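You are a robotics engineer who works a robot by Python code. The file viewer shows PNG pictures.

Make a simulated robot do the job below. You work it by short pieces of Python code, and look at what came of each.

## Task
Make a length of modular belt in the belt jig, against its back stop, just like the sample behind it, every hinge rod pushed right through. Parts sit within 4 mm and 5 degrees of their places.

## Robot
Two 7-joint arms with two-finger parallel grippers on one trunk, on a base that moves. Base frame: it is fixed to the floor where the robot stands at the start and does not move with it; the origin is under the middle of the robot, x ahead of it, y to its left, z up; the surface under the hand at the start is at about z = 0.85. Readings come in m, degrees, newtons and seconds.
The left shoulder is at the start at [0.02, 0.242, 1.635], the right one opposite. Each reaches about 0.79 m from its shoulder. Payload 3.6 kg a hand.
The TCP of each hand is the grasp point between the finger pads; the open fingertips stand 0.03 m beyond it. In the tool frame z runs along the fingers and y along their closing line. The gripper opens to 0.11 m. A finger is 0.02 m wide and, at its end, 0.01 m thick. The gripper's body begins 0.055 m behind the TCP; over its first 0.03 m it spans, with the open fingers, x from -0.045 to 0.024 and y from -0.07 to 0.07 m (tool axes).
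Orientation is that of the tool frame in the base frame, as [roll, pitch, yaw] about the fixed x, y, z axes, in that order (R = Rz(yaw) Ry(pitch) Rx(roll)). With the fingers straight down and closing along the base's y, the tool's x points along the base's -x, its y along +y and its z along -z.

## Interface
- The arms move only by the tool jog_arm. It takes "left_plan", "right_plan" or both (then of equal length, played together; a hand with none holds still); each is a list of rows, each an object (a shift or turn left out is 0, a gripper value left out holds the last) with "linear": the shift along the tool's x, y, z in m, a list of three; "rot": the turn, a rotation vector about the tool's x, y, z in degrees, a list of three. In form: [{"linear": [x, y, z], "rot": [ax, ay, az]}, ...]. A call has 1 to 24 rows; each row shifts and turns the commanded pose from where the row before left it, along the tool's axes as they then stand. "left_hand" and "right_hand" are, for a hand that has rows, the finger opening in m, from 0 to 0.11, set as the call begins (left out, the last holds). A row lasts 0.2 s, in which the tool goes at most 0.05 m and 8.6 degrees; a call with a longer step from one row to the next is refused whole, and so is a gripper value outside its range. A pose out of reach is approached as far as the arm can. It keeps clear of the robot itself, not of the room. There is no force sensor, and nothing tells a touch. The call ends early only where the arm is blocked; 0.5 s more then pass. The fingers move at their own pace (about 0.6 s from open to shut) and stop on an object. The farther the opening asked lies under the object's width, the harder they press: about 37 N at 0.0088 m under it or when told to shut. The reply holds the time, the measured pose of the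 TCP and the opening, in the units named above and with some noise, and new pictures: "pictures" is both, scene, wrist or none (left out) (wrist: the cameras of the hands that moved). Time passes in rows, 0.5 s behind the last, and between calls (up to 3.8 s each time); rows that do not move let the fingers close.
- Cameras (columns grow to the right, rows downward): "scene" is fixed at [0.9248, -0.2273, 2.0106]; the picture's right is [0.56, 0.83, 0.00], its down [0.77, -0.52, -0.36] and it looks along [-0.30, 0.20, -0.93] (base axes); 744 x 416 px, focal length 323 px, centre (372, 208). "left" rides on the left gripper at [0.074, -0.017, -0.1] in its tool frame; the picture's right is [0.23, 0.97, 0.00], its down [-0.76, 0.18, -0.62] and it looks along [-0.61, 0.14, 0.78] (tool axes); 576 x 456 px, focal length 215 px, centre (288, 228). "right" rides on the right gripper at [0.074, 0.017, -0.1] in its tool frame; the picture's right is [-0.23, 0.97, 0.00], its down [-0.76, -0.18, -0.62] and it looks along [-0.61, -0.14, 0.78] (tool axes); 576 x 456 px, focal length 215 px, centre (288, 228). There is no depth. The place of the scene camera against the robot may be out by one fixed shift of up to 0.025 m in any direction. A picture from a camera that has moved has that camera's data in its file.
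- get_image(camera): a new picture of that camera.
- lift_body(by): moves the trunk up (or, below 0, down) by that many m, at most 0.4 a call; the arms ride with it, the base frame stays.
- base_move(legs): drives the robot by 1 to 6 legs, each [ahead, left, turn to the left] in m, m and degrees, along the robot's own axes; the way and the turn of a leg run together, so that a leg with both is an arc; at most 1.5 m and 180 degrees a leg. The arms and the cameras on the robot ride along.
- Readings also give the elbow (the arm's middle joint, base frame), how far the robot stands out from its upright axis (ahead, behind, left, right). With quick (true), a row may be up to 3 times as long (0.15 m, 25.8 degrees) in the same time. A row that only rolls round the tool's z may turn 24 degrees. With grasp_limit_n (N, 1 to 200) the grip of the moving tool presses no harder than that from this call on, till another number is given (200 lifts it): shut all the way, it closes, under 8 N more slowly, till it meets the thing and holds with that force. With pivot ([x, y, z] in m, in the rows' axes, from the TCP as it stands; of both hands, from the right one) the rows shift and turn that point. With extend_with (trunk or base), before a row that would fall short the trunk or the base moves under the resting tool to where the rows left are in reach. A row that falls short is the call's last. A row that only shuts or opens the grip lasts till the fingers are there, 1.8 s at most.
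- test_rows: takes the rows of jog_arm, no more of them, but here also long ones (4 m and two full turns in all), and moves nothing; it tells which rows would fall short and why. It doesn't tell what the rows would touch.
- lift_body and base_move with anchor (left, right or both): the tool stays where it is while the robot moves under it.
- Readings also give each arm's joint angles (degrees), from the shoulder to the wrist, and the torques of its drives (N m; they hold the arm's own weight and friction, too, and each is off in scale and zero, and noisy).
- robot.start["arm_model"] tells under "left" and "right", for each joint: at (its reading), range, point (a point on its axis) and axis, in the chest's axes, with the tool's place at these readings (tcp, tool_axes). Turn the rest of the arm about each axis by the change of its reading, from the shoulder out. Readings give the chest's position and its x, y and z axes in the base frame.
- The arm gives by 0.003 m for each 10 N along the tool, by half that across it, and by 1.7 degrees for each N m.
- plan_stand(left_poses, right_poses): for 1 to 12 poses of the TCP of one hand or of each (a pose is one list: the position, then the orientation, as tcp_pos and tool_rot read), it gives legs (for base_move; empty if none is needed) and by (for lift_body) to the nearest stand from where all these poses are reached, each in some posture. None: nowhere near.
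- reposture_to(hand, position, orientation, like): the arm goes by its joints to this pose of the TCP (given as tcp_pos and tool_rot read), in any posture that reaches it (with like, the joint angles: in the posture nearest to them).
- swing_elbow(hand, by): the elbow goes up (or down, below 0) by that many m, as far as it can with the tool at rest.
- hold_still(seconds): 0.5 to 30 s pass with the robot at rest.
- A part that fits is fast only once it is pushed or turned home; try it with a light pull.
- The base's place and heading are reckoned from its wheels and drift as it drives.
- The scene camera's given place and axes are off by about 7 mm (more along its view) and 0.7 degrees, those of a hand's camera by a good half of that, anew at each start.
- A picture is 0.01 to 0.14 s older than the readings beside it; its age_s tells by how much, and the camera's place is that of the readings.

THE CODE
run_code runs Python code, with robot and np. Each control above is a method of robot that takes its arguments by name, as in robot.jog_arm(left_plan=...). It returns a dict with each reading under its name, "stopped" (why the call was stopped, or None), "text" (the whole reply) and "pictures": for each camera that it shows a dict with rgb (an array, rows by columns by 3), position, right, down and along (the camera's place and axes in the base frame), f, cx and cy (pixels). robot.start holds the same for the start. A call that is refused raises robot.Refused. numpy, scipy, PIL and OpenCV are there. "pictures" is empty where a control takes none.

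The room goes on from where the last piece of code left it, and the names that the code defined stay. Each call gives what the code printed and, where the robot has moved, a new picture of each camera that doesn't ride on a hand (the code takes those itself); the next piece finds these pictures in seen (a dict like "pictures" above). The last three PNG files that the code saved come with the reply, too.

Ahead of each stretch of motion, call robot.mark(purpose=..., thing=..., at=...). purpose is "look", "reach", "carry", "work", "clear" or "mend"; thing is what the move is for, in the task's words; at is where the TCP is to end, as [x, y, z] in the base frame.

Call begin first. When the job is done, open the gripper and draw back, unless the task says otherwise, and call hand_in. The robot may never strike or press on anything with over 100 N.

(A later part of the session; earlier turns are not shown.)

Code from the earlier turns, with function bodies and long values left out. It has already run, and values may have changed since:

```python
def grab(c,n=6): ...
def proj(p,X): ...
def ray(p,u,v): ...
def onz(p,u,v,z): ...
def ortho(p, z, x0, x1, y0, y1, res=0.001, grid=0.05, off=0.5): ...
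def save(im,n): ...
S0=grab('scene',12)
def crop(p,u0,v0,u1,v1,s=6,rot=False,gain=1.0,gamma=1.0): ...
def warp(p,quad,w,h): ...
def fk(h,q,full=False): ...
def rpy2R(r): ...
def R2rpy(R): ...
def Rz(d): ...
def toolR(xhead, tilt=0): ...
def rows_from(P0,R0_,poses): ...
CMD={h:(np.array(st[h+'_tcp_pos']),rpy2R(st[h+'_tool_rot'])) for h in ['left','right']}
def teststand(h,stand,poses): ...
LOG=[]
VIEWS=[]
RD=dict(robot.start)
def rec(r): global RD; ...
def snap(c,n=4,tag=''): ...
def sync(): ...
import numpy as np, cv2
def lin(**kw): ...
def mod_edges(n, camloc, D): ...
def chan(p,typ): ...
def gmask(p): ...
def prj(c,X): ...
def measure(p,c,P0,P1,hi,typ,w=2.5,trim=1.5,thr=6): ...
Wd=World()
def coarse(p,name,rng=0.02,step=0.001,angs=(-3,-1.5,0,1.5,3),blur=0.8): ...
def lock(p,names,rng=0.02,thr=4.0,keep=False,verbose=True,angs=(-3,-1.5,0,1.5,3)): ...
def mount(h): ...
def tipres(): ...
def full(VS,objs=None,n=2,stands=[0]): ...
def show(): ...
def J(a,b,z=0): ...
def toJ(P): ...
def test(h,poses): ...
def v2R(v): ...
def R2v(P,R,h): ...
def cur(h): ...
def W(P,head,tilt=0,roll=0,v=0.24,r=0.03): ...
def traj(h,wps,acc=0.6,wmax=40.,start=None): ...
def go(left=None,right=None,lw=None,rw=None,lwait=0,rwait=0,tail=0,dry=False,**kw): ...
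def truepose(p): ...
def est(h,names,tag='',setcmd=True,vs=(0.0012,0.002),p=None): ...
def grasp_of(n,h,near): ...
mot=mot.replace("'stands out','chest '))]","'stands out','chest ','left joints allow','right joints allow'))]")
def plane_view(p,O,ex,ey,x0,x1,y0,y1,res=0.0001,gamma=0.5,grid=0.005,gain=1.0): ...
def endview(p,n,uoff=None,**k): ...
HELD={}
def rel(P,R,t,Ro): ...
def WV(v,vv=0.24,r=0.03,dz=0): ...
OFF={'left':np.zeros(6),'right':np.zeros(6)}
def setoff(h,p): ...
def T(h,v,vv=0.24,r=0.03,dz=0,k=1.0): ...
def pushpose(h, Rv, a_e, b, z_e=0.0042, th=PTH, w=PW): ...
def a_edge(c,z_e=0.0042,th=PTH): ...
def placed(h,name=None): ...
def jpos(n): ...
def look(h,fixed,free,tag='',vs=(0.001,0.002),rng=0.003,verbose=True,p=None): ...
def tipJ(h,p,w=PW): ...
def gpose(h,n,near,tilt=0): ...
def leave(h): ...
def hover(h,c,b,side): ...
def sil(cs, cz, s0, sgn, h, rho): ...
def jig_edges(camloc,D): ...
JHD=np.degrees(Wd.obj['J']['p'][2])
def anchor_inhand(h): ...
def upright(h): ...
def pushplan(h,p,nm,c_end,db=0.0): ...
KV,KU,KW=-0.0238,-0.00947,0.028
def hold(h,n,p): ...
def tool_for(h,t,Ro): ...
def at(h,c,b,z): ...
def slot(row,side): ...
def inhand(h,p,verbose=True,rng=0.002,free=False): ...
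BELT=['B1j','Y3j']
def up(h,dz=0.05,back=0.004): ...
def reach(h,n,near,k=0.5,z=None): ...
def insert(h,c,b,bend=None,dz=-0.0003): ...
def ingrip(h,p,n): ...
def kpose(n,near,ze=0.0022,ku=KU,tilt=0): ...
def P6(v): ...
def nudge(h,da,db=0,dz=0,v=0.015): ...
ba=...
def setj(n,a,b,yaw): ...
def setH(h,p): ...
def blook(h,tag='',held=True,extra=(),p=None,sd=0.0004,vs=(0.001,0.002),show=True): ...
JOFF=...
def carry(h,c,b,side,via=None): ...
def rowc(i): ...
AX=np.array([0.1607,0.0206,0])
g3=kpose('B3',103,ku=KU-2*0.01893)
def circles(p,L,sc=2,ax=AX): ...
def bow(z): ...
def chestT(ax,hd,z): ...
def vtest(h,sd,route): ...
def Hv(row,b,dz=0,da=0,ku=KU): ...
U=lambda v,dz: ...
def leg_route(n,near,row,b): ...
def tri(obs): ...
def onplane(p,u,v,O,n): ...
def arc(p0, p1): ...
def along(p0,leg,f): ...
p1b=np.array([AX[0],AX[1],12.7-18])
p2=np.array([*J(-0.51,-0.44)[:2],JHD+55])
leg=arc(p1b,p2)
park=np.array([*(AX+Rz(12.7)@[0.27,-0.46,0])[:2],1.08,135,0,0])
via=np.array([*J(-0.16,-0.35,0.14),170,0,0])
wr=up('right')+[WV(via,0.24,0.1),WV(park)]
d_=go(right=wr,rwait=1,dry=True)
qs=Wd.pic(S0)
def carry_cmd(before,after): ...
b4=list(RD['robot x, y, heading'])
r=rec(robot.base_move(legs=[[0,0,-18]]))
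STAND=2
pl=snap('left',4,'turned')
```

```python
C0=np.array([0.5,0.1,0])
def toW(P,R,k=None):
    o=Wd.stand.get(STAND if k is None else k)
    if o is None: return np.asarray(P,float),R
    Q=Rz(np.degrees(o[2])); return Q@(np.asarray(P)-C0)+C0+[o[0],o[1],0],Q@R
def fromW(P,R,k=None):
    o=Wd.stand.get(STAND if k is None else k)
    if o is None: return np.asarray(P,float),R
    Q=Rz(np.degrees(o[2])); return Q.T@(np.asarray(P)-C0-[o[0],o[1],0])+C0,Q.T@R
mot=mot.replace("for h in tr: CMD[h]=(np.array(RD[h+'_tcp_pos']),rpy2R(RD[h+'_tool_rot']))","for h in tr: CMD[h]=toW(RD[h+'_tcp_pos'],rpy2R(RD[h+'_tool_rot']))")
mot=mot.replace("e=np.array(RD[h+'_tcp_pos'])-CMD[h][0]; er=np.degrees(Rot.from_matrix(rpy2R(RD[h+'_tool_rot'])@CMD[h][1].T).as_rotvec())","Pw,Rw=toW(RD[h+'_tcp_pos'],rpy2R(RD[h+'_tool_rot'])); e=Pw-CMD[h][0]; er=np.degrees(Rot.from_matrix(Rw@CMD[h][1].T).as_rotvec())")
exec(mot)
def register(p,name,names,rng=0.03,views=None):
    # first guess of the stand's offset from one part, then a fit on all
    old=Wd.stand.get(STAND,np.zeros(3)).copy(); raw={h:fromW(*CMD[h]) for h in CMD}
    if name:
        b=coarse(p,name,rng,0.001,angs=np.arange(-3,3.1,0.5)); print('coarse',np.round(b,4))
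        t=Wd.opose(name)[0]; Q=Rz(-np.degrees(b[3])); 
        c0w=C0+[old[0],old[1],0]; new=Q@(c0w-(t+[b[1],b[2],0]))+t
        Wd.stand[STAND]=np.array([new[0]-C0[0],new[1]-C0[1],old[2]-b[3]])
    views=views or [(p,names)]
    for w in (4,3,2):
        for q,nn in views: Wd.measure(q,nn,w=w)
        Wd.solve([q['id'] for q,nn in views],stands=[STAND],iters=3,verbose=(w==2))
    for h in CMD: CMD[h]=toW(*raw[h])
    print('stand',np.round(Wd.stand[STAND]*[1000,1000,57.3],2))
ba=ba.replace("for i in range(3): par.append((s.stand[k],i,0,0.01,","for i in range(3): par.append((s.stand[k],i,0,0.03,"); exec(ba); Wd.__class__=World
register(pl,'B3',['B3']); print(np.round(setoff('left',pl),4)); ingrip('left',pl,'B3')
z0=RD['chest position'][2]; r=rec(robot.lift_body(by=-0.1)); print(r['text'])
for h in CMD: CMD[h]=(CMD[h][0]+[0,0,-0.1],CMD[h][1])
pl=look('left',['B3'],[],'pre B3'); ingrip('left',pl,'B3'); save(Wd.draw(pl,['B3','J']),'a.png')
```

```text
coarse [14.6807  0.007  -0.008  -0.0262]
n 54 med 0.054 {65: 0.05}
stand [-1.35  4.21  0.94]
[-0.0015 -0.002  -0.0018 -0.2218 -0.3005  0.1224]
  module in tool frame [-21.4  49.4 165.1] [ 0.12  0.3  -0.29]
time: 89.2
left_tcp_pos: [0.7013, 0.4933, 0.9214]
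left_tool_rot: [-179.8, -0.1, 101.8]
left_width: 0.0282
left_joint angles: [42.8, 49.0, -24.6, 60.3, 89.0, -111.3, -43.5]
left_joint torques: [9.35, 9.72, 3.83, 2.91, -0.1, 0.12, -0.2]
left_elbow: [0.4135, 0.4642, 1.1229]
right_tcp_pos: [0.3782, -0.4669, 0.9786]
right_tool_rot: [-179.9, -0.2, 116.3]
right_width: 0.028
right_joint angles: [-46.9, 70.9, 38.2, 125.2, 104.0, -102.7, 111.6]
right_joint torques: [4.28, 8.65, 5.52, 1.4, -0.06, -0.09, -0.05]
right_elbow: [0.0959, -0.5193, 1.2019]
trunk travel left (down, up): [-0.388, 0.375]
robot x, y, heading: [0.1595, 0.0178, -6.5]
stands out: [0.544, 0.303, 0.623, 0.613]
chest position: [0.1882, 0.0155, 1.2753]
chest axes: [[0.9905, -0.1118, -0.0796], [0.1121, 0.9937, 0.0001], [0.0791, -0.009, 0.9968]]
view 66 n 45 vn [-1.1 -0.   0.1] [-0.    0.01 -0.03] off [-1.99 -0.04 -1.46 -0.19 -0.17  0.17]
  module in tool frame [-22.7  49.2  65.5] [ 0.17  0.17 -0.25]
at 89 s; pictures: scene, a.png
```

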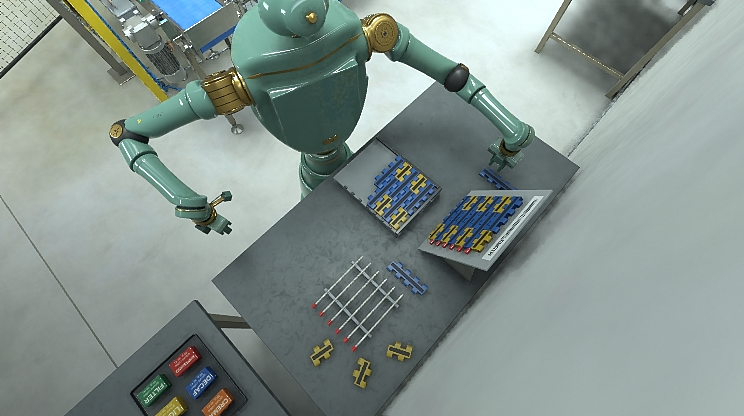

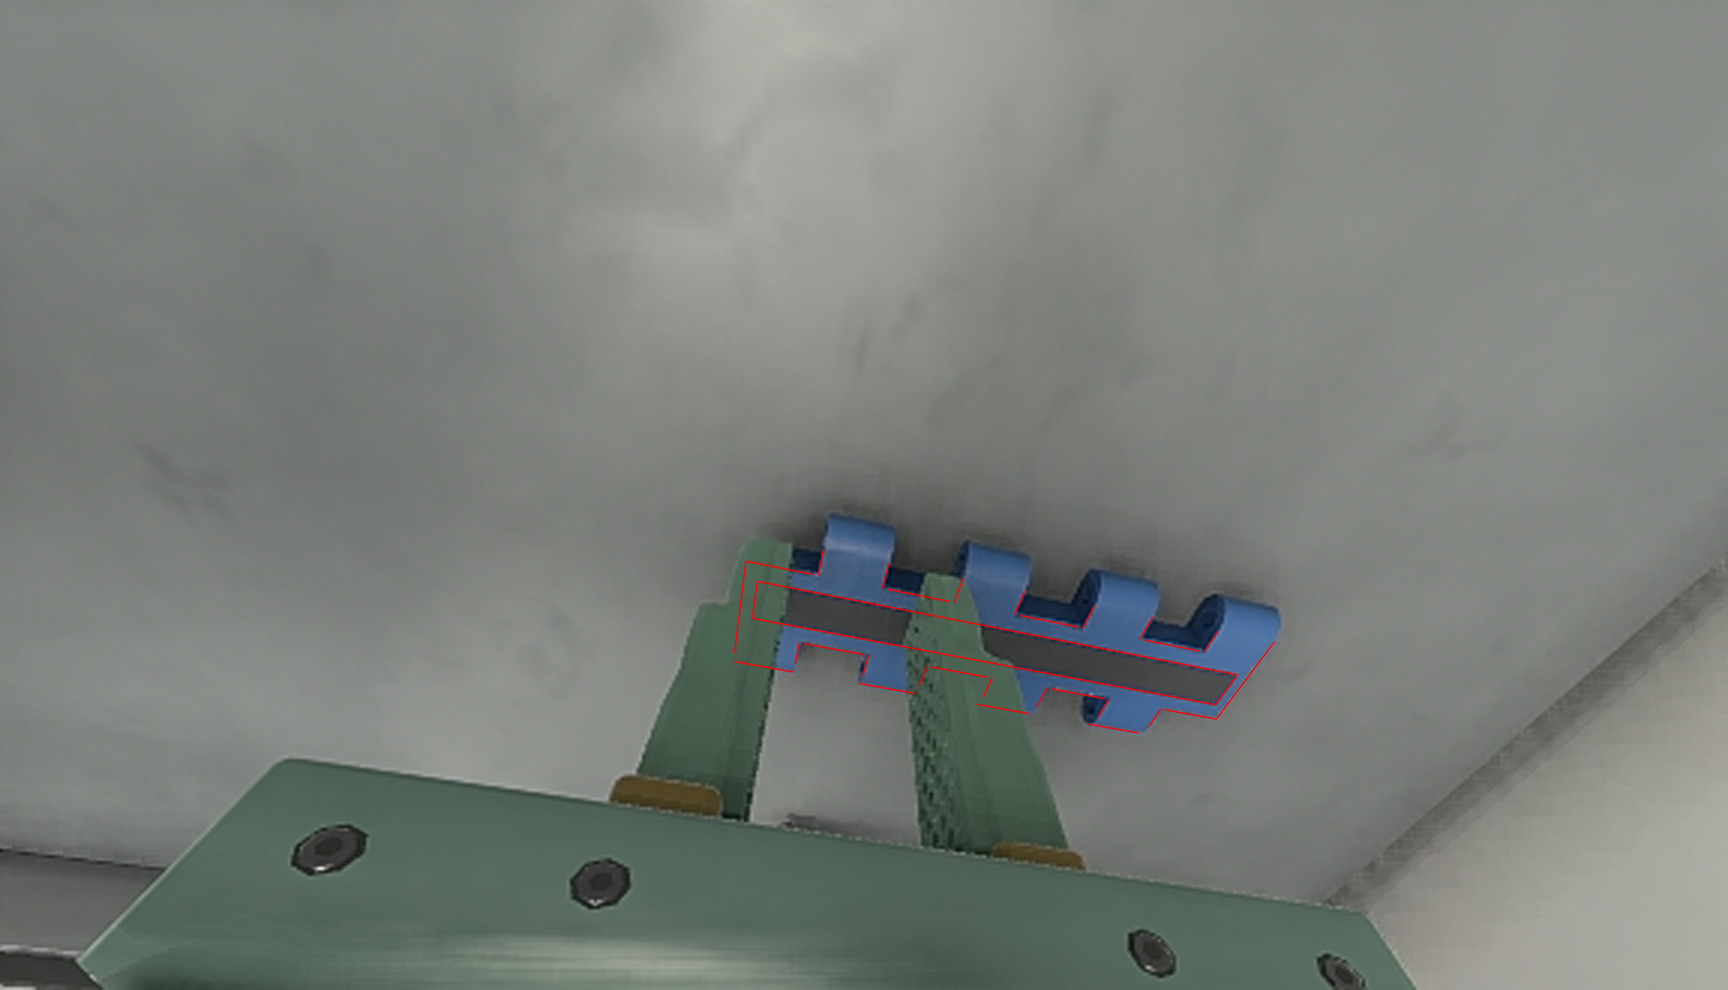

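```python
import inspect
print(STAND,Wd.stand,BELT)
print({k:(v[0],np.round(v[1]*1000,1)) for k,v in HELD.items() if v})
print('OFF',OFF,'JOFF',JOFF)
print('KU,KV,KW',KU,KV,KW)
for n in Wd.obj: 
    if 'p' in Wd.obj[n]: print(n,np.round(jpos(n),1))
print(RD['text'])
print('cur',cur('left'),cur('right'))
g3=kpose('B3',103,ku=KU-2*0.01893); print(g3, toJ(g3[:3]))
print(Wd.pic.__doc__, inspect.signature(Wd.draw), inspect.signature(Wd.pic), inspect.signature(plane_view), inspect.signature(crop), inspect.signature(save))
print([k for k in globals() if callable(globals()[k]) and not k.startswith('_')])
```

```text
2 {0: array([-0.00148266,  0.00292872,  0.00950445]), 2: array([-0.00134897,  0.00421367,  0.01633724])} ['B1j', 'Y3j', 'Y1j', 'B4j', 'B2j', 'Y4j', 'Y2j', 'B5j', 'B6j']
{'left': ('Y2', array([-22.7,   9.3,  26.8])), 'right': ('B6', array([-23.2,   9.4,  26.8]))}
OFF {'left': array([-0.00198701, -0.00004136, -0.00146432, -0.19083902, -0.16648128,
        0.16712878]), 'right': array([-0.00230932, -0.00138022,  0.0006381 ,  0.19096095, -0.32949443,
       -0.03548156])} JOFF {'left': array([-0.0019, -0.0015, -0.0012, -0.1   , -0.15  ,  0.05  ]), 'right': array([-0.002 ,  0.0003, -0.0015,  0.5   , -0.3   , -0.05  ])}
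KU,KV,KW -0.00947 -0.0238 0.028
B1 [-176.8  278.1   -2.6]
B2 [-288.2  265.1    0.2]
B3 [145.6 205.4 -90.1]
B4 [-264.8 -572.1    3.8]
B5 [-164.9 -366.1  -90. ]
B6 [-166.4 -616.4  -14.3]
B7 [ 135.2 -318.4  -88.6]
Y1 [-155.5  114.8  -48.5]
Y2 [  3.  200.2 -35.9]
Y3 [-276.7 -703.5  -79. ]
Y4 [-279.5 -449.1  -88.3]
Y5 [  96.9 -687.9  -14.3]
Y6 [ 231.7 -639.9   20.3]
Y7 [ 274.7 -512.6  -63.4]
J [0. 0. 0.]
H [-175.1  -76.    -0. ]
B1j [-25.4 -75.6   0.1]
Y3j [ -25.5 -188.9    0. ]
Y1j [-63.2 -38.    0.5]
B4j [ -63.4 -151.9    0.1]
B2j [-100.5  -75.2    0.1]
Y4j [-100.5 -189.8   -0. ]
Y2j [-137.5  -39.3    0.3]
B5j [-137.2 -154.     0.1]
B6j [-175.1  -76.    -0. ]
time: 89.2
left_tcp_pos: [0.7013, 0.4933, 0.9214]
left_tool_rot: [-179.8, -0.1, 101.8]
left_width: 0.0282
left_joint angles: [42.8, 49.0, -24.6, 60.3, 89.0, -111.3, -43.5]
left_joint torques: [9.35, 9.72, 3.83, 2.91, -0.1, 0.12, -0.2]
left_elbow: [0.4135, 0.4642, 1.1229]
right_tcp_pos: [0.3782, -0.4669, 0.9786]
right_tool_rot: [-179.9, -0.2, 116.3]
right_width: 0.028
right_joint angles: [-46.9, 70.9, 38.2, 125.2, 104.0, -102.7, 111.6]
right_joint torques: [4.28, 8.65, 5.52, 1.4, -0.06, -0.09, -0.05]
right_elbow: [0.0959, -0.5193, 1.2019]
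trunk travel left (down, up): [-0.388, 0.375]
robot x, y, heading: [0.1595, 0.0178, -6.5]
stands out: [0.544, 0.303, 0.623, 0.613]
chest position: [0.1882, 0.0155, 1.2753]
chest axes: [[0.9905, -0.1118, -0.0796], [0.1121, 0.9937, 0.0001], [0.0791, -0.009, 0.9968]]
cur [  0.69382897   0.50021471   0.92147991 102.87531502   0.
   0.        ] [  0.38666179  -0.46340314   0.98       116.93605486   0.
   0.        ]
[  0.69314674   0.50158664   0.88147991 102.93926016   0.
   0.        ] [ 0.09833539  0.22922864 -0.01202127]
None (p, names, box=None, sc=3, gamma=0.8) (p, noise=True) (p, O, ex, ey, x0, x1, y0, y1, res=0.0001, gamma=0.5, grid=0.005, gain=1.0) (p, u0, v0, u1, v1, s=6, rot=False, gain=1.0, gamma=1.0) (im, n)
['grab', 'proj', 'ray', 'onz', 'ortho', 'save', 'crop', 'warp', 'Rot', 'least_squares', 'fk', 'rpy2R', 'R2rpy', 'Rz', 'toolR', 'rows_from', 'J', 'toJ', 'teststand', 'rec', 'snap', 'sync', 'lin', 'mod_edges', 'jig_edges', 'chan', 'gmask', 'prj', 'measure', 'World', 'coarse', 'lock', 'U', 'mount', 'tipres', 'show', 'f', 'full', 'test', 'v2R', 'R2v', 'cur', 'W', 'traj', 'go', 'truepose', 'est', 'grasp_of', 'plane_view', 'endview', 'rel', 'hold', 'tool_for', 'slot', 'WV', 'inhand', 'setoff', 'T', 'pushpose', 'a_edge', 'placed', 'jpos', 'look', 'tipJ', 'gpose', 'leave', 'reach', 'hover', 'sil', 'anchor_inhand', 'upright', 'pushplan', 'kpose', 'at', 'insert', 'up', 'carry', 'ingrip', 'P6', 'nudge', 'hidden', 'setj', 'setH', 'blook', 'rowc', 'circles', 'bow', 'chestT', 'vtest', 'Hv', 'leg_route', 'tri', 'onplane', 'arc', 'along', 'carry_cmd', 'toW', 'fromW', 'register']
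at 89 s; pictures: none, as the robot has not moved
```

```python
robot.mark(purpose='reach',thing='blue module',at=[float(x) for x in fromW(g3[:3],np.eye(3))[0]])
go(left=[T('left',g3,0.05)])
pl=look('left',['B3'],[],tag='B3 grasp'); ingrip('left',pl,'B3')
save(Wd.draw(pl,['B3'],box=(120,120,520,420),sc=3),'a.png')
```

```text
t=90.4 left rows=4 err mm [ 0.6 -2.3 -0.8] deg [ 0.06  0.49 -0.39] w 0.0282 q [42.8, 45.6, -25.5, 53.3, 83.3, -103.9, -50.0] chest z 1.2757
view 67 n 50 vn [ 0.1  0.8 -1.4] [ 0.09 -0.18 -0.25] off [-0.76 -1.77 -1.96 -0.6  -0.32  0.22]
  module in tool frame [-21.6  46.7  26.6] [ 0.05  0.15 -0.41]
at 90 s; pictures: scene, a.png
```

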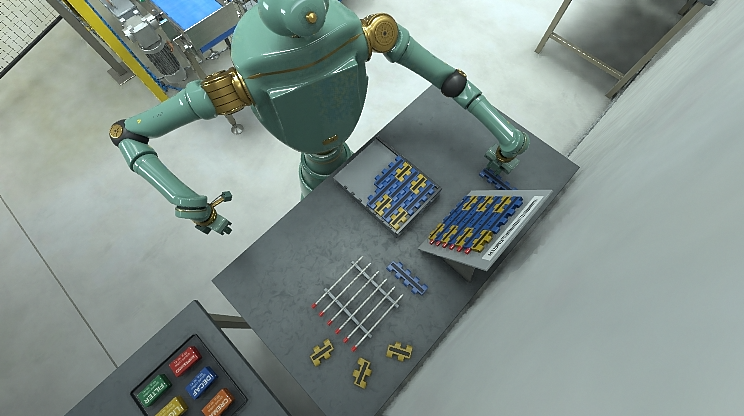

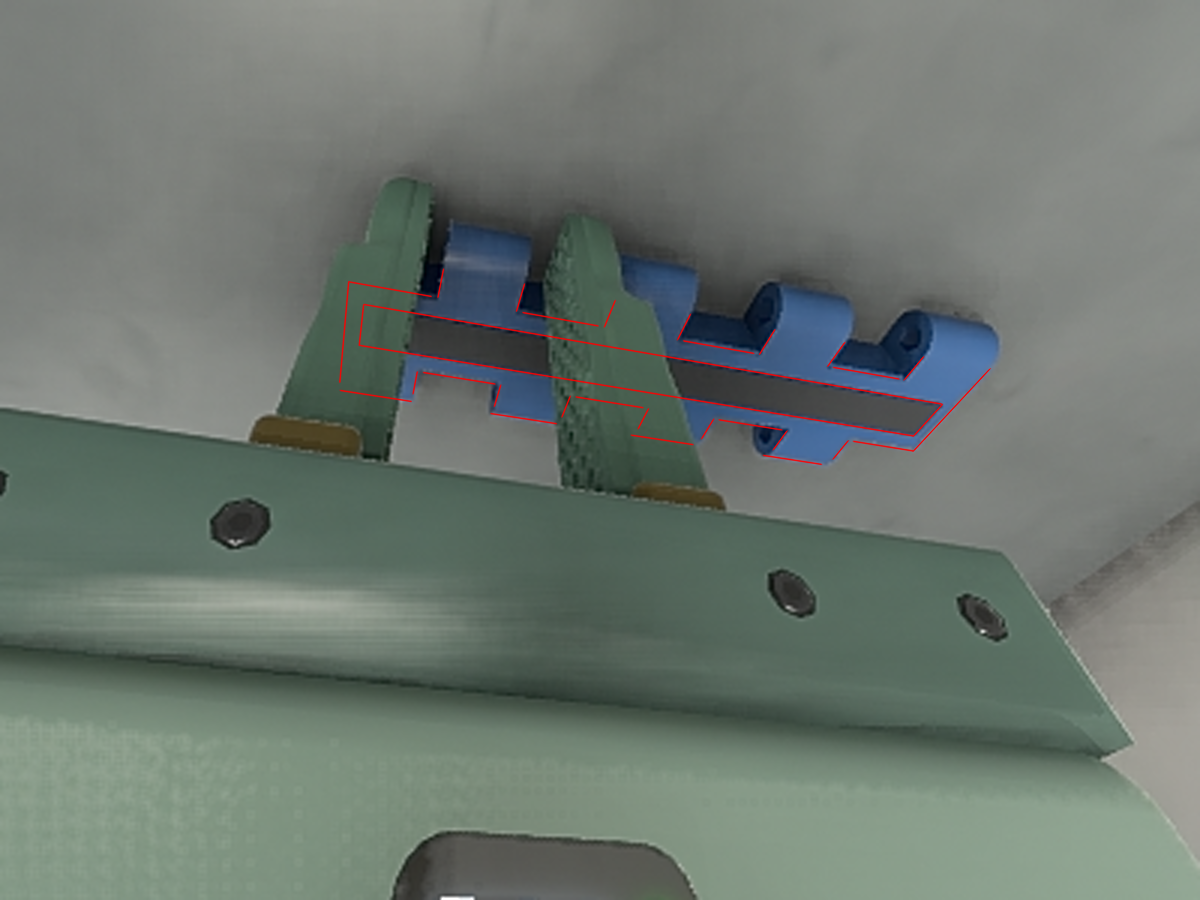

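```python
hold('left','B3',pl); HELD['left']=list(HELD['left']); HELD['left'][1][1]=0.04733
x,y,hd=RD['robot x, y, heading']
Pr=np.array([x,y,0])+Rz(hd)@np.array([0.36,0.24,0.98]); Pw,Rw=toW(Pr,toolR(hd+125))
c=cur('left'); v=c.copy(); v[2]=Wd.Z['P']+0.07
tgt=np.array([*Pw,hd+125+0.94,0,0]); print(toJ(Pw),tgt)
wl=[WV(v,0.18,0.035),WV(tgt,0.24)]
go(left=wl,lw=0.008,lwait=1,dry=True)
# base leg
def base_world():
    x,y,hd=RD['robot x, y, heading']; P,R=toW([x,y,0],Rz(hd)); return np.array([P[0],P[1],np.degrees(np.arctan2(R[1,0],R[0,0]))])
p0=base_world(); p1=np.array([*J(-0.51,-0.44)[:2],JHD+55]); leg=arc(p0,p1); print(p0,p1,leg)
for f in np.linspace(0,1,7):
    q=along(p0,leg,f); o=np.array([q[0],q[1],0])
    print(round(f,2),np.round(toJ(o)[:2],3),round(q[2]-JHD,1),'L',np.round(toJ(o+Rz(q[2])@[0.36,0.24,0])[:2],3),'R',np.round(toJ(o+Rz(q[2])@[0.27,-0.46,0])[:2],3))
```

```text
grip B3 [-21.6   9.5  26.6] -0.15
[-0.11301551 -0.01055435  0.08649882] [  0.54111281   0.22042695   0.98       119.44         0.
   0.        ]
[ 0.15953933  0.01646206 -5.56394514] [ 0.25083617 -0.28727347 67.99197718] [np.float64(-0.08504749824191687), np.float64(-0.32922673389045487), np.float64(73.55592231609353)]
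0.0 [-0.531 -0.124] -18.6 L [-0.113 -0.011] R [-0.421 -0.646]
0.17 [-0.556 -0.174] -6.3 L [-0.172  0.025] R [-0.338 -0.661]
0.33 [-0.571 -0.229] 6.0 L [-0.237  0.047] R [-0.254 -0.658]
0.5 [-0.573 -0.285] 18.2 L [-0.306  0.055] R [-0.173 -0.638]
0.67 [-0.563 -0.341] 30.5 L [-0.375  0.049] R [-0.097 -0.6  ]
0.83 [-0.542 -0.393] 42.7 L [-0.44   0.027] R [-0.031 -0.548]
1.0 [-0.51 -0.44] 55.0 L [-0.5   -0.007] R [ 0.022 -0.483]
at 90 s; pictures: scene
```

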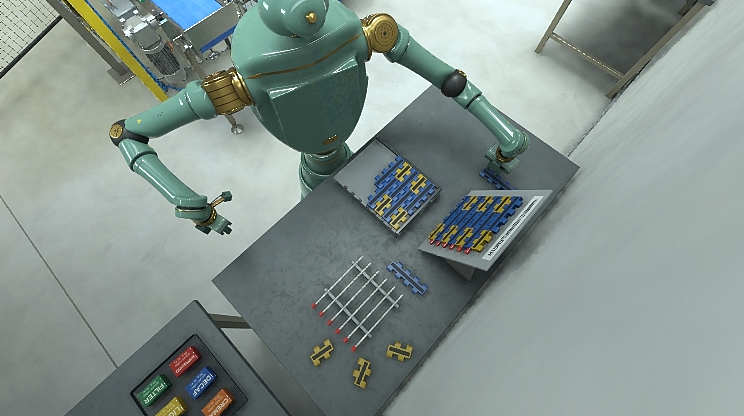

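```python
print(go(left=wl,lw=0.008,lwait=1,dry=True))
print(test('left',[(w[0][:3],v2R(w[0])) for w in wl]))
```

```text
left (11 rows): every row is in reach
every row is in reach
at 90 s; pictures: scene
```

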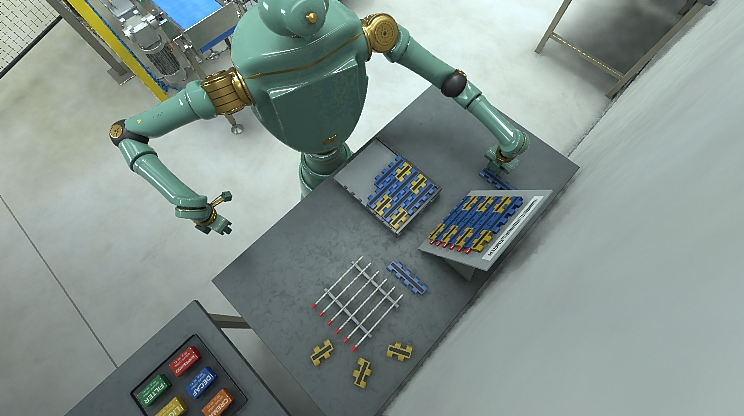

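```python
robot.mark(purpose='carry',thing='blue module',at=[float(x) for x in Pr])
go(left=wl,lw=0.008,lwait=1)
pl2=snap('left',4,'B3 held'); setH('left',pl2)
save(Wd.draw(pl2,['H'],box=(0,0,576,456),sc=2),'a.png')
```

```text
t=93.2 left rows=11 err mm [-3.4 -2.6 -3.8] deg [ 0.13  0.19 -0.3 ] w 0.0173 q [43.1, 51.3, -51.1, 125.8, 109.2, -128.9, 51.7] chest z 1.274
at 93 s; pictures: scene, a.png
```

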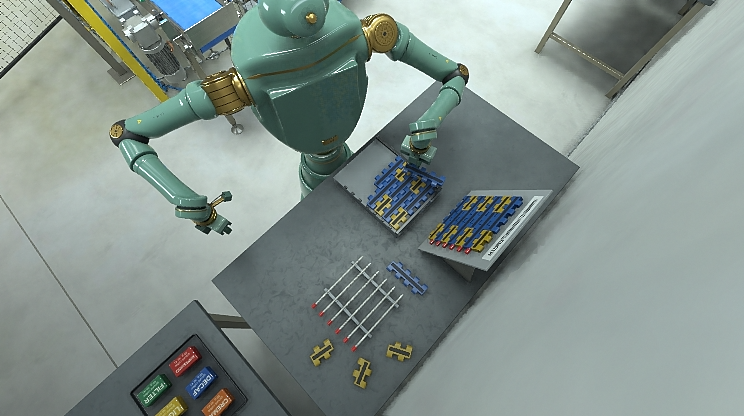

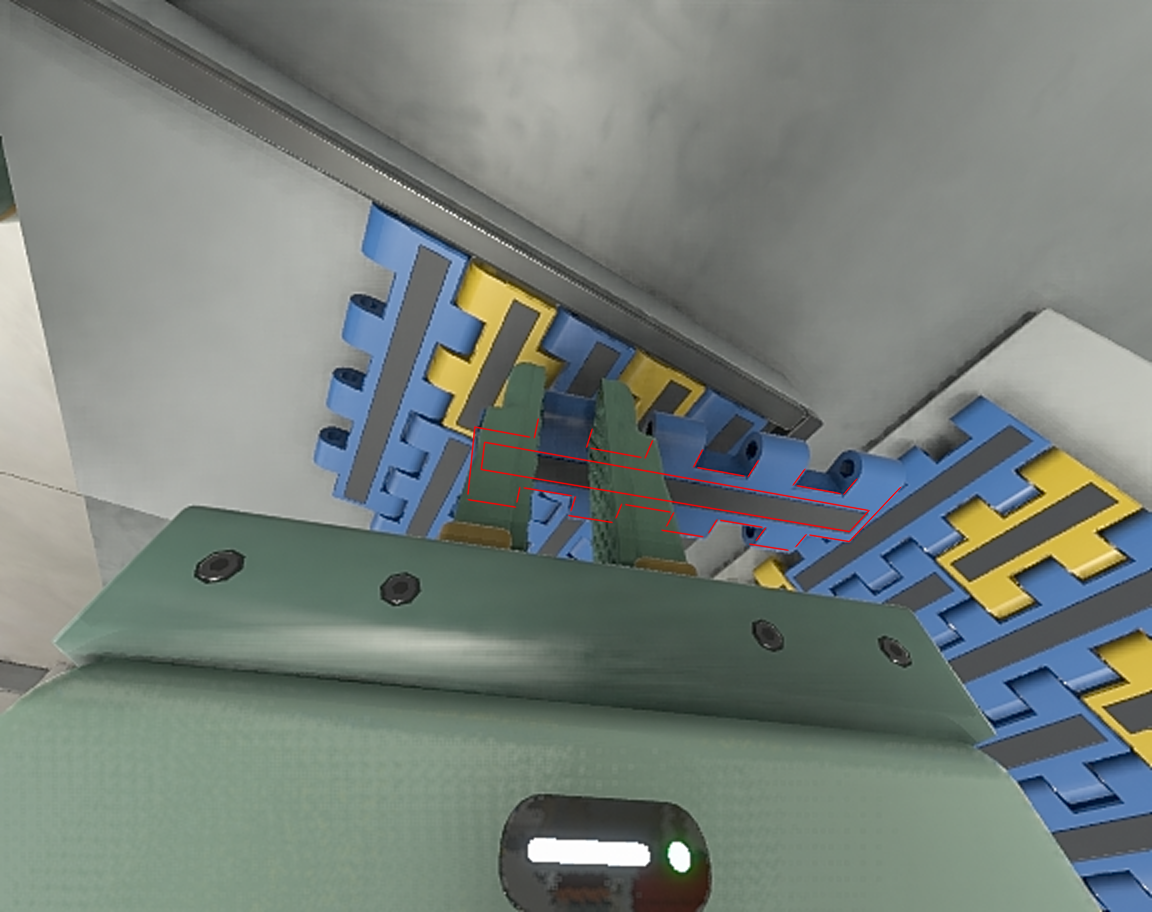

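```python
p0=base_world(); leg=[float(x) for x in arc(p0,p1)]; print(leg)
before=np.array(RD['robot x, y, heading'],float)
raw={h:fromW(*CMD[h]) for h in CMD}
robot.mark(purpose='reach',thing='yellow module',at=[float(x) for x in J(0.022,-0.483,0.0865)])
r=rec(robot.base_move(legs=[leg])); print(r['text'])
after=np.array(RD['robot x, y, heading'],float)
for h in CMD: CMD[h]=raw[h]
carry_cmd(before,after)
STAND=3; Wd.stand[3]=Wd.stand[2].copy()
for h in CMD:
    print(h,'cmd',np.round(CMD[h][0],4),np.round(R2rpy(CMD[h][1]),2),'read',RD[h+'_tcp_pos'],RD[h+'_tool_rot'])
    CMD[h]=toW(*CMD[h])
pr=snap('right',4,'stand3'); pl=snap('left',4,'stand3')
save(Wd.draw(pr,['J','B7','Y5','Y6','Y7']+BELT,box=(0,0,576,456),sc=2),'a.png')
save(Wd.draw(pl,['J']+BELT,box=(0,0,576,456),sc=2),'b.png')
```

```text
[-0.08504749824191687, -0.32922673389045487, 73.55592231609353]
time: 96.8
left_tcp_pos: [0.14, 0.1343, 0.977]
left_tool_rot: [-179.8, -0.2, -164.6]
left_width: 0.0173
left_joint angles: [43.1, 51.3, -51.0, 125.7, 109.2, -128.8, 51.5]
left_joint torques: [7.91, 4.0, 4.63, 2.16, 0.08, 0.14, -0.2]
left_elbow: [-0.1346, 0.0566, 1.1175]
right_tcp_pos: [0.7693, -0.1757, 0.9781]
right_tool_rot: [-179.8, -0.2, -166.3]
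right_width: 0.028
right_joint angles: [-47.0, 70.9, 38.5, 125.3, 104.3, -103.0, 111.7]
right_joint torques: [3.78, 7.52, 5.7, 1.69, -0.01, -0.16, -0.01]
right_elbow: [0.7554, -0.4683, 1.2003]
trunk travel left (down, up): [-0.388, 0.376]
robot x, y, heading: [0.2476, -0.2821, 71.0]
stands out: [0.418, 0.308, 0.545, 0.613]
chest position: [0.2563, -0.2545, 1.2743]
chest axes: [[0.3275, 0.9414, -0.081], [-0.9445, 0.3286, -0.0002], [0.0265, 0.0766, 0.9967]]
cut short: leg 1
left cmd [0.1379 0.1364 0.98  ] [-180.    0. -164.] read [0.14, 0.1343, 0.977] [-179.8, -0.2, -164.6]
right cmd [ 0.7671 -0.1727  0.98  ] [-180.     0.  -166.5] read [0.7693, -0.1757, 0.9781] [-179.8, -0.2, -166.3]
at 97 s; pictures: scene, a.png, b.png
```

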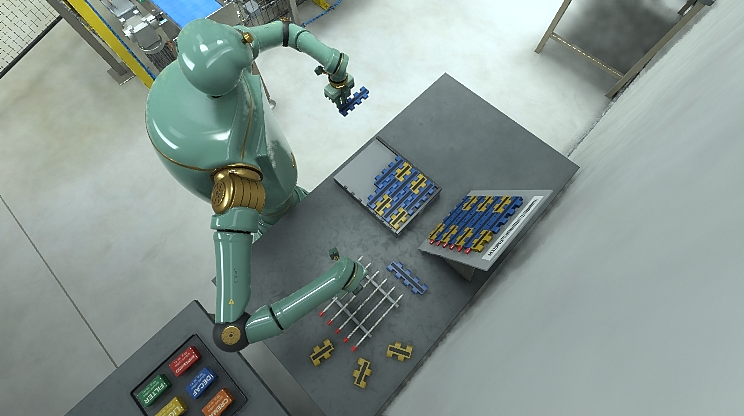

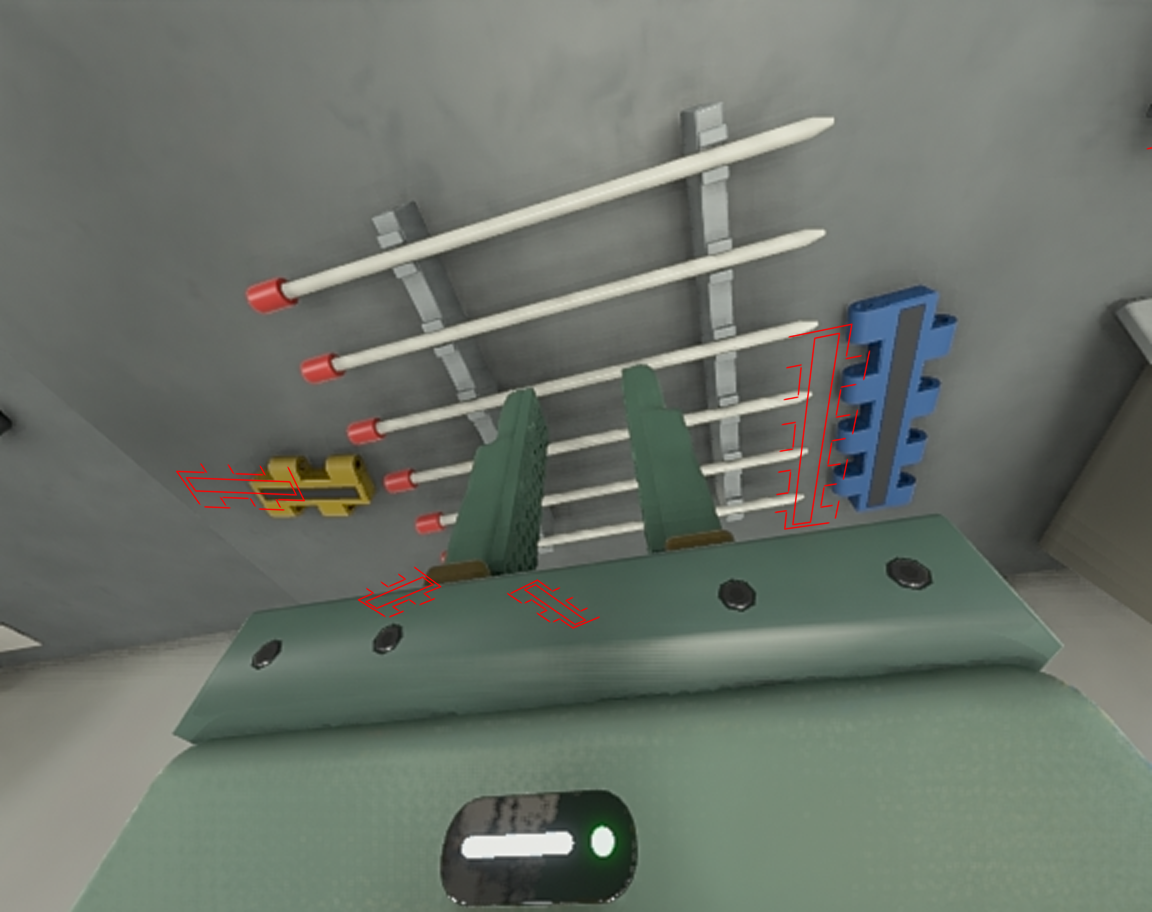

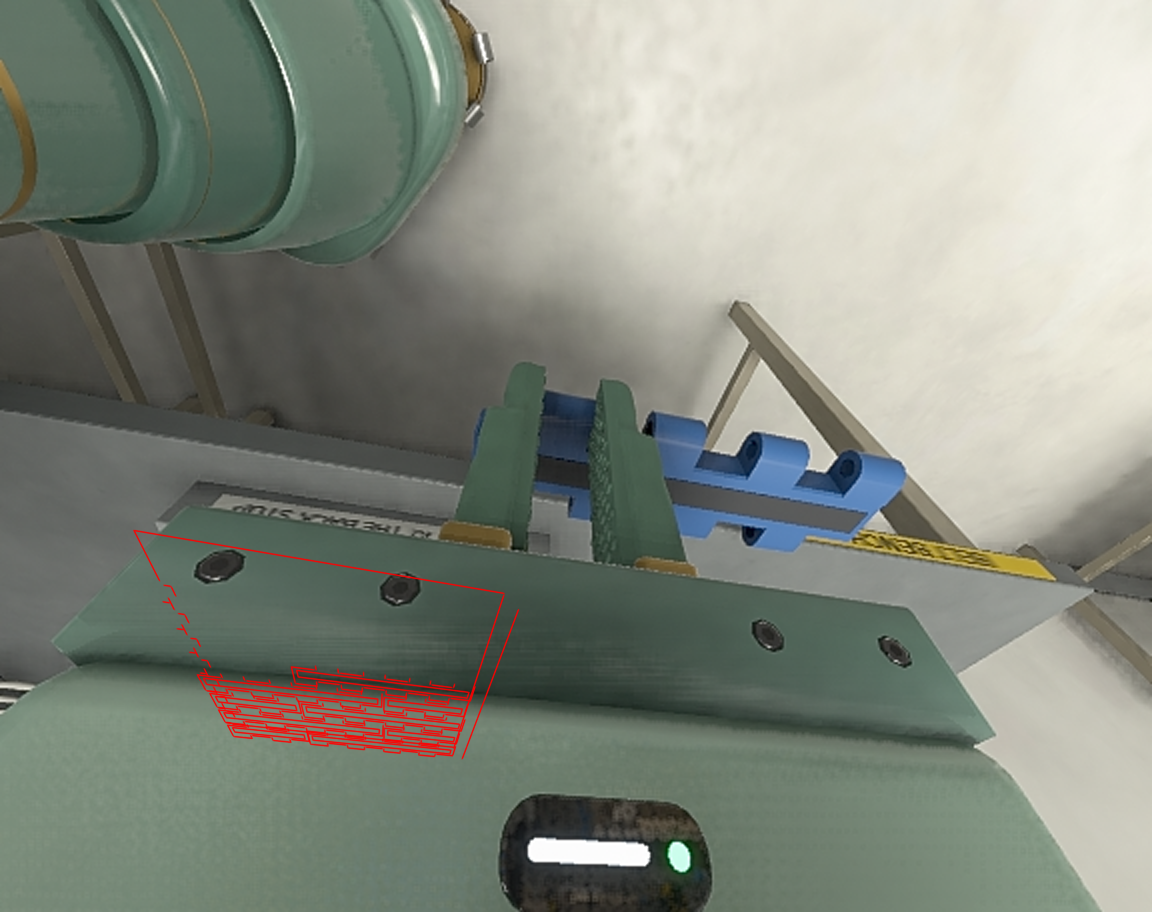

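```python
print({k:v for k,v in r.items() if k not in('pictures','text')})
print(LOG[-1].keys())
for L in LOG:
    if 'cut short' in L.get('text','') : print(L['time'],L['text'][-200:])
# rough registration from B7, Y5 centres
def cen(n): 
    t,Ro=Wd.opose(n); return t+[0,0,0.013]
q=Wd.pic(pr,False)
for n,uv in (('B7',(893/2,405/2)),('Y5',(312/2,493/2))):
    P=onz(q,*uv,Wd.Z['T']+0.013) if True else None
    print(n,np.round(P,4),np.round(cen(n),4))
```

```text
{'stopped': None, 'time': 96.8, 'left_tcp_pos': [0.14, 0.1343, 0.977], 'left_tool_rot': [-179.8, -0.2, -164.6], 'left_width': 0.0173, 'left_joint angles': [43.1, 51.3, -51.0, 125.7, 109.2, -128.8, 51.5], 'left_joint torques': [7.91, 4.0, 4.63, 2.16, 0.08, 0.14, -0.2], 'left_elbow': [-0.1346, 0.0566, 1.1175], 'right_tcp_pos': [0.7693, -0.1757, 0.9781], 'right_tool_rot': [-179.8, -0.2, -166.3], 'right_width': 0.028, 'right_joint angles': [-47.0, 70.9, 38.5, 125.3, 104.3, -103.0, 111.7], 'right_joint torques': [3.78, 7.52, 5.7, 1.69, -0.01, -0.16, -0.01], 'right_elbow': [0.7554, -0.4683, 1.2003], 'trunk travel left (down, up)': [-0.388, 0.376], 'robot x, y, heading': [0.2476, -0.2821, 71.0], 'stands out': [0.418, 0.308, 0.545, 0.613], 'chest position': [0.2563, -0.2545, 1.2743], 'chest axes': [[0.3275, 0.9414, -0.081], [-0.9445, 0.3286, -0.0002], [0.0265, 0.0766, 0.9967]], 'cut short': 'leg 1'}
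dict_keys(['stopped', 'text', 'time', 'left_tcp_pos', 'left_tool_rot', 'left_width', 'left_joint angles', 'left_joint torques', 'left_elbow', 'right_tcp_pos', 'right_tool_rot', 'right_width', 'right_joint angles', 'right_joint torques', 'right_elbow', 'trunk travel left (down, up)', 'robot x, y, heading', 'stands out', 'chest position', 'chest axes', 'cut short'])
96.8 , 71.0]
stands out: [0.418, 0.308, 0.545, 0.613]
chest position: [0.2563, -0.2545, 1.2743]
chest axes: [[0.3275, 0.9414, -0.081], [-0.9445, 0.3286, -0.0002], [0.0265, 0.0766, 0.9967]]
cut short: leg 1
B7 [0.8226 0.0117 0.8673] [ 0.8522 -0.0237  0.8673]
Y5 [ 0.9026 -0.3472  0.8673] [ 0.898  -0.3924  0.8673]
at 97 s; pictures: none, as the robot has not moved
```

```python
A=np.array([[0.8226,0.0117],[0.9026,-0.3472]]);B=np.array([[0.8522,-0.0237],[0.898,-0.3924]])
th=np.arctan2(*(B[1]-B[0])[::-1])-np.arctan2(*(A[1]-A[0])[::-1]); print(np.degrees(th),np.linalg.norm(A[1]-A[0]),np.linalg.norm(B[1]-B[0]))
raw={h:fromW(*CMD[h]) for h in CMD}
old=Wd.stand[3].copy(); Q=Rz(np.degrees(th)); c0w=C0+[old[0],old[1],0]
new=Q@(c0w-[*A.mean(0),0])+[*B.mean(0),0]
Wd.stand[3]=np.array([new[0]-C0[0],new[1]-C0[1],old[2]+th])
for h in CMD: CMD[h]=toW(*raw[h])
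for n in ('B7','Y5'): print(n,np.round(coarse(pr,n,0.012,0.001,angs=np.arange(-3,3.1,0.5)),4))
register(pr,'B7',['B7','Y5'],rng=0.012)
save(Wd.draw(pr,['J','B7','Y5','Y6','Y7']+BELT,box=(60,100,520,330),sc=3),'a.png')
bw=base_world(); print(toJ([bw[0],bw[1],0]),bw[2]-JHD)
ps=grab('scene',4); 
sc=[v for v in VIEWS if v['cam']=='scene']; print([(v['id'],v['t']) for v in sc])
d=np.abs(ps['rgb']-sc[0]['rgb']).mean(2)
from PIL import Image
save(Image.fromarray(np.clip(d*6,0,255).astype(np.uint8)).resize((1488,832)),'b.png')
```

```text
-5.484967573419251 0.3677080499526764 0.3715337535137286
B7 [13.3623  0.012   0.001  -0.0349]
Y5 [13.2927  0.      0.001   0.0087]
coarse [13.3623  0.012   0.001  -0.0349]
n 75 med 0.064 {69: 0.06}
stand [ 21.86 -15.66  -2.6 ]
[-0.50820208 -0.4390046  -0.89350118] 55.40526919994916
[(0, 0), (5, 2.5), (10, 5.1)]
at 97 s; pictures: a.png, b.png
```

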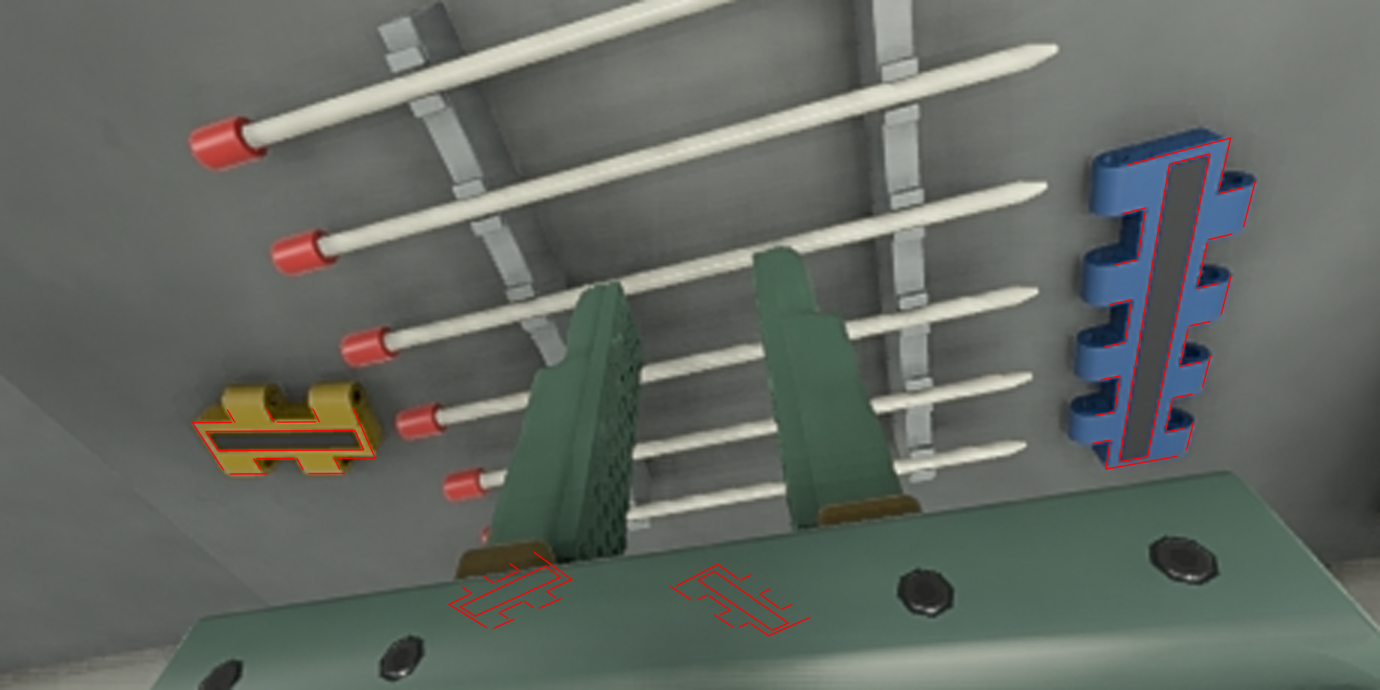

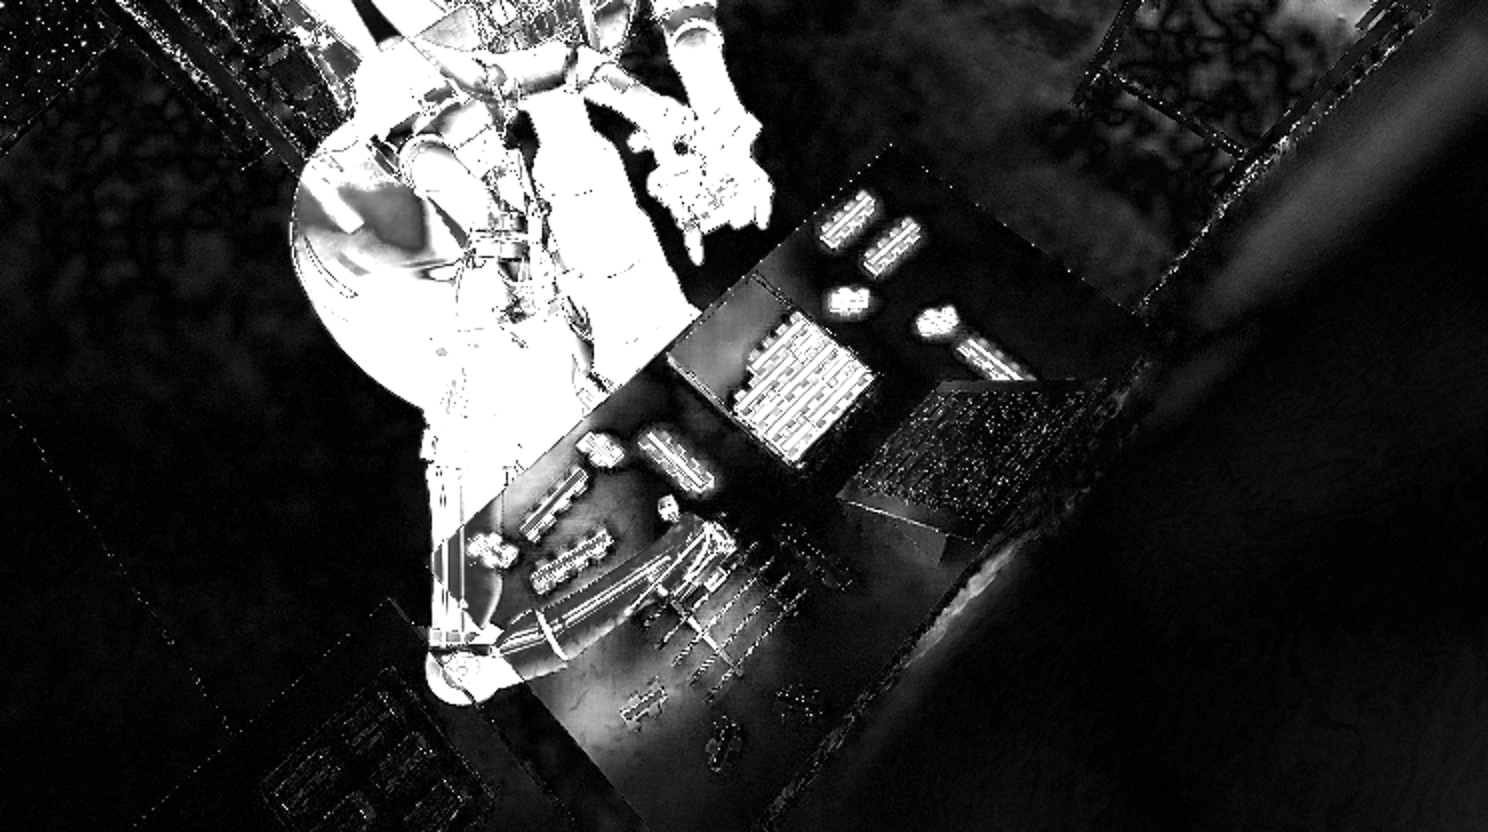

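```python
print(np.round(cur('right'),3),np.round(toJ(cur('right')[:3]),3))
OFF['right']=np.array([-0.001,-0.001,0,0,0,0.])
w=reach('right','Y5',180)
print(go(right=w,dry=True))
g=kpose('Y5',180)
robot.mark(purpose='reach',thing='yellow module',at=[float(x) for x in fromW(g[:3],np.eye(3))[0]])
go(right=w)
pr=look('right',['Y5'],[],tag='Y5 hover'); ingrip('right',pr,'Y5')
save(Wd.draw(pr,['B7','Y5','Y6','Y7'],box=(0,0,576,456),sc=2),'a.png')
```

```text
[  0.776  -0.2     0.98  190.897   0.     -0.   ] [ 0.022 -0.473  0.086]
right (8 rows): every row is in reach
t=99.0 right rows=8 err mm [ 2.6 -3.   0.1] deg [-0.1   0.    0.22] w 0.028 q [-43.9, 38.4, 55.3, 101.2, 94.1, -110.6, 74.2] chest z 1.2718
view 71 n 25 vn [0.4 2.4 0. ] [ 0.17  0.   -0.09] off [ 3.06 -1.04  0.77  0.19  0.01 -0.04]
  module in tool frame [-20.3   9.8  52. ] [-0.04 -0.01  0.19]
at 99 s; pictures: scene, a.png
```

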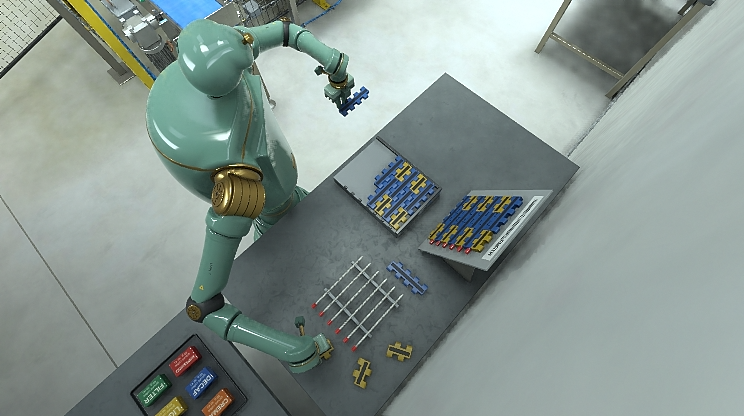

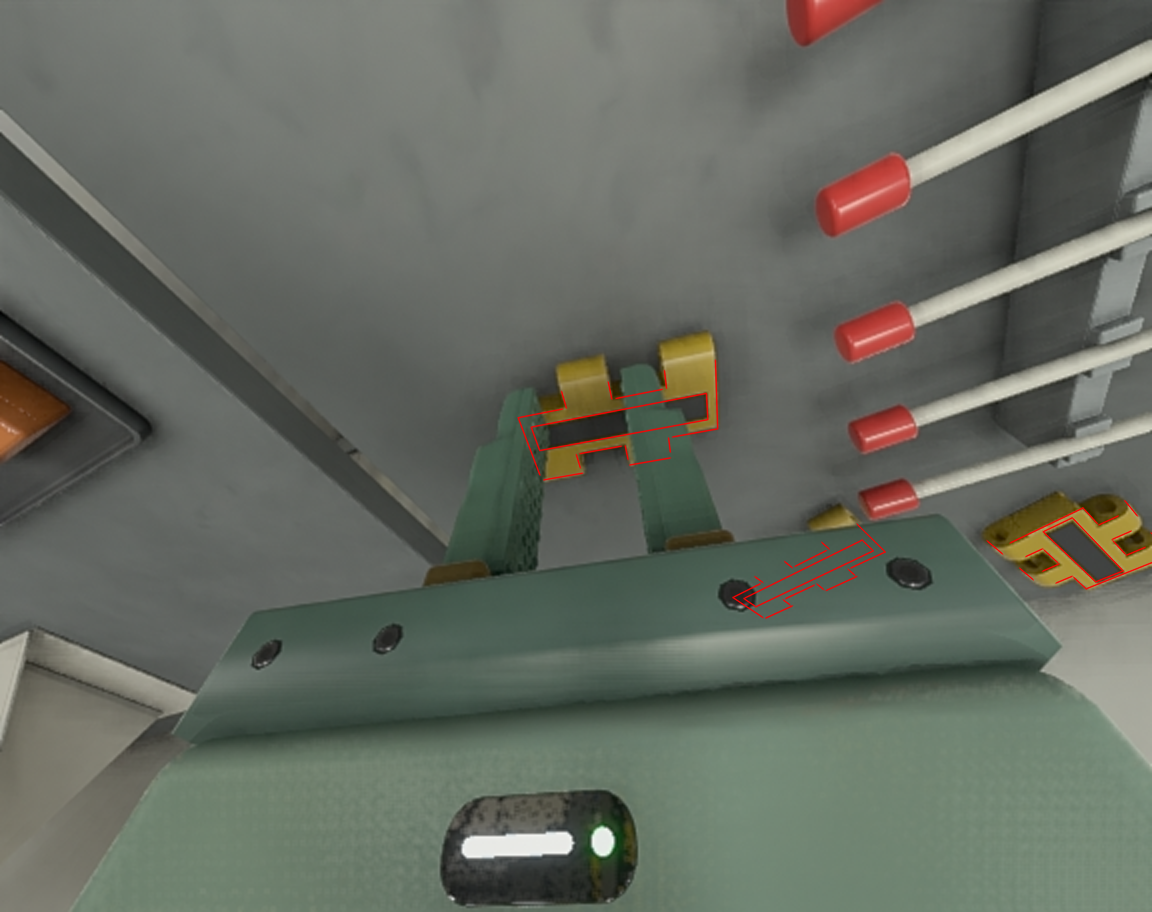

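```python
go(right=[T('right',g,0.05,0.004,dz=0.012),T('right',g,0.05)])
pr=look('right',['Y5'],[],tag='Y5 grasp'); ingrip('right',pr,'Y5')
save(Wd.draw(pr,['Y5'],box=(160,120,420,320),sc=4),'a.png')
hold('right','Y5',pr)
c5=rowc(4); b5=-0.1905
JOFF['right']=np.array([-0.001,0.001,-0.001,0.2,-0.1,0])
via=[WV(np.array([*J(-0.04,-0.40,0.07),JHD+176,0,0]),0.24,0.1)]
wc=carry('right',c5,b5,'R',via=via)
print(go(right=wc,rw=0.008,rwait=1,dry=True))
```

```text
t=100.0 right rows=3 err mm [ 1.7 -4.6  0.2] deg [-0.07 -0.01  0.12] w 0.028 q [-40.7, 36.1, 52.5, 98.7, 89.4, -108.3, 71.3] chest z 1.2726
view 72 n 22 vn [-0.1  0.9  0.4] [ 0.14 -0.01 -0.12] off [ 2.69 -3.33  1.05 -0.04  0.01 -0.02]
  module in tool frame [-24.1  11.9  27.5] [ 0.02  0.   -0.24]
grip Y5 [-24.1   9.5  27.5] -0.0
right (19 rows): every row is in reach
at 100 s; pictures: scene, a.png
```

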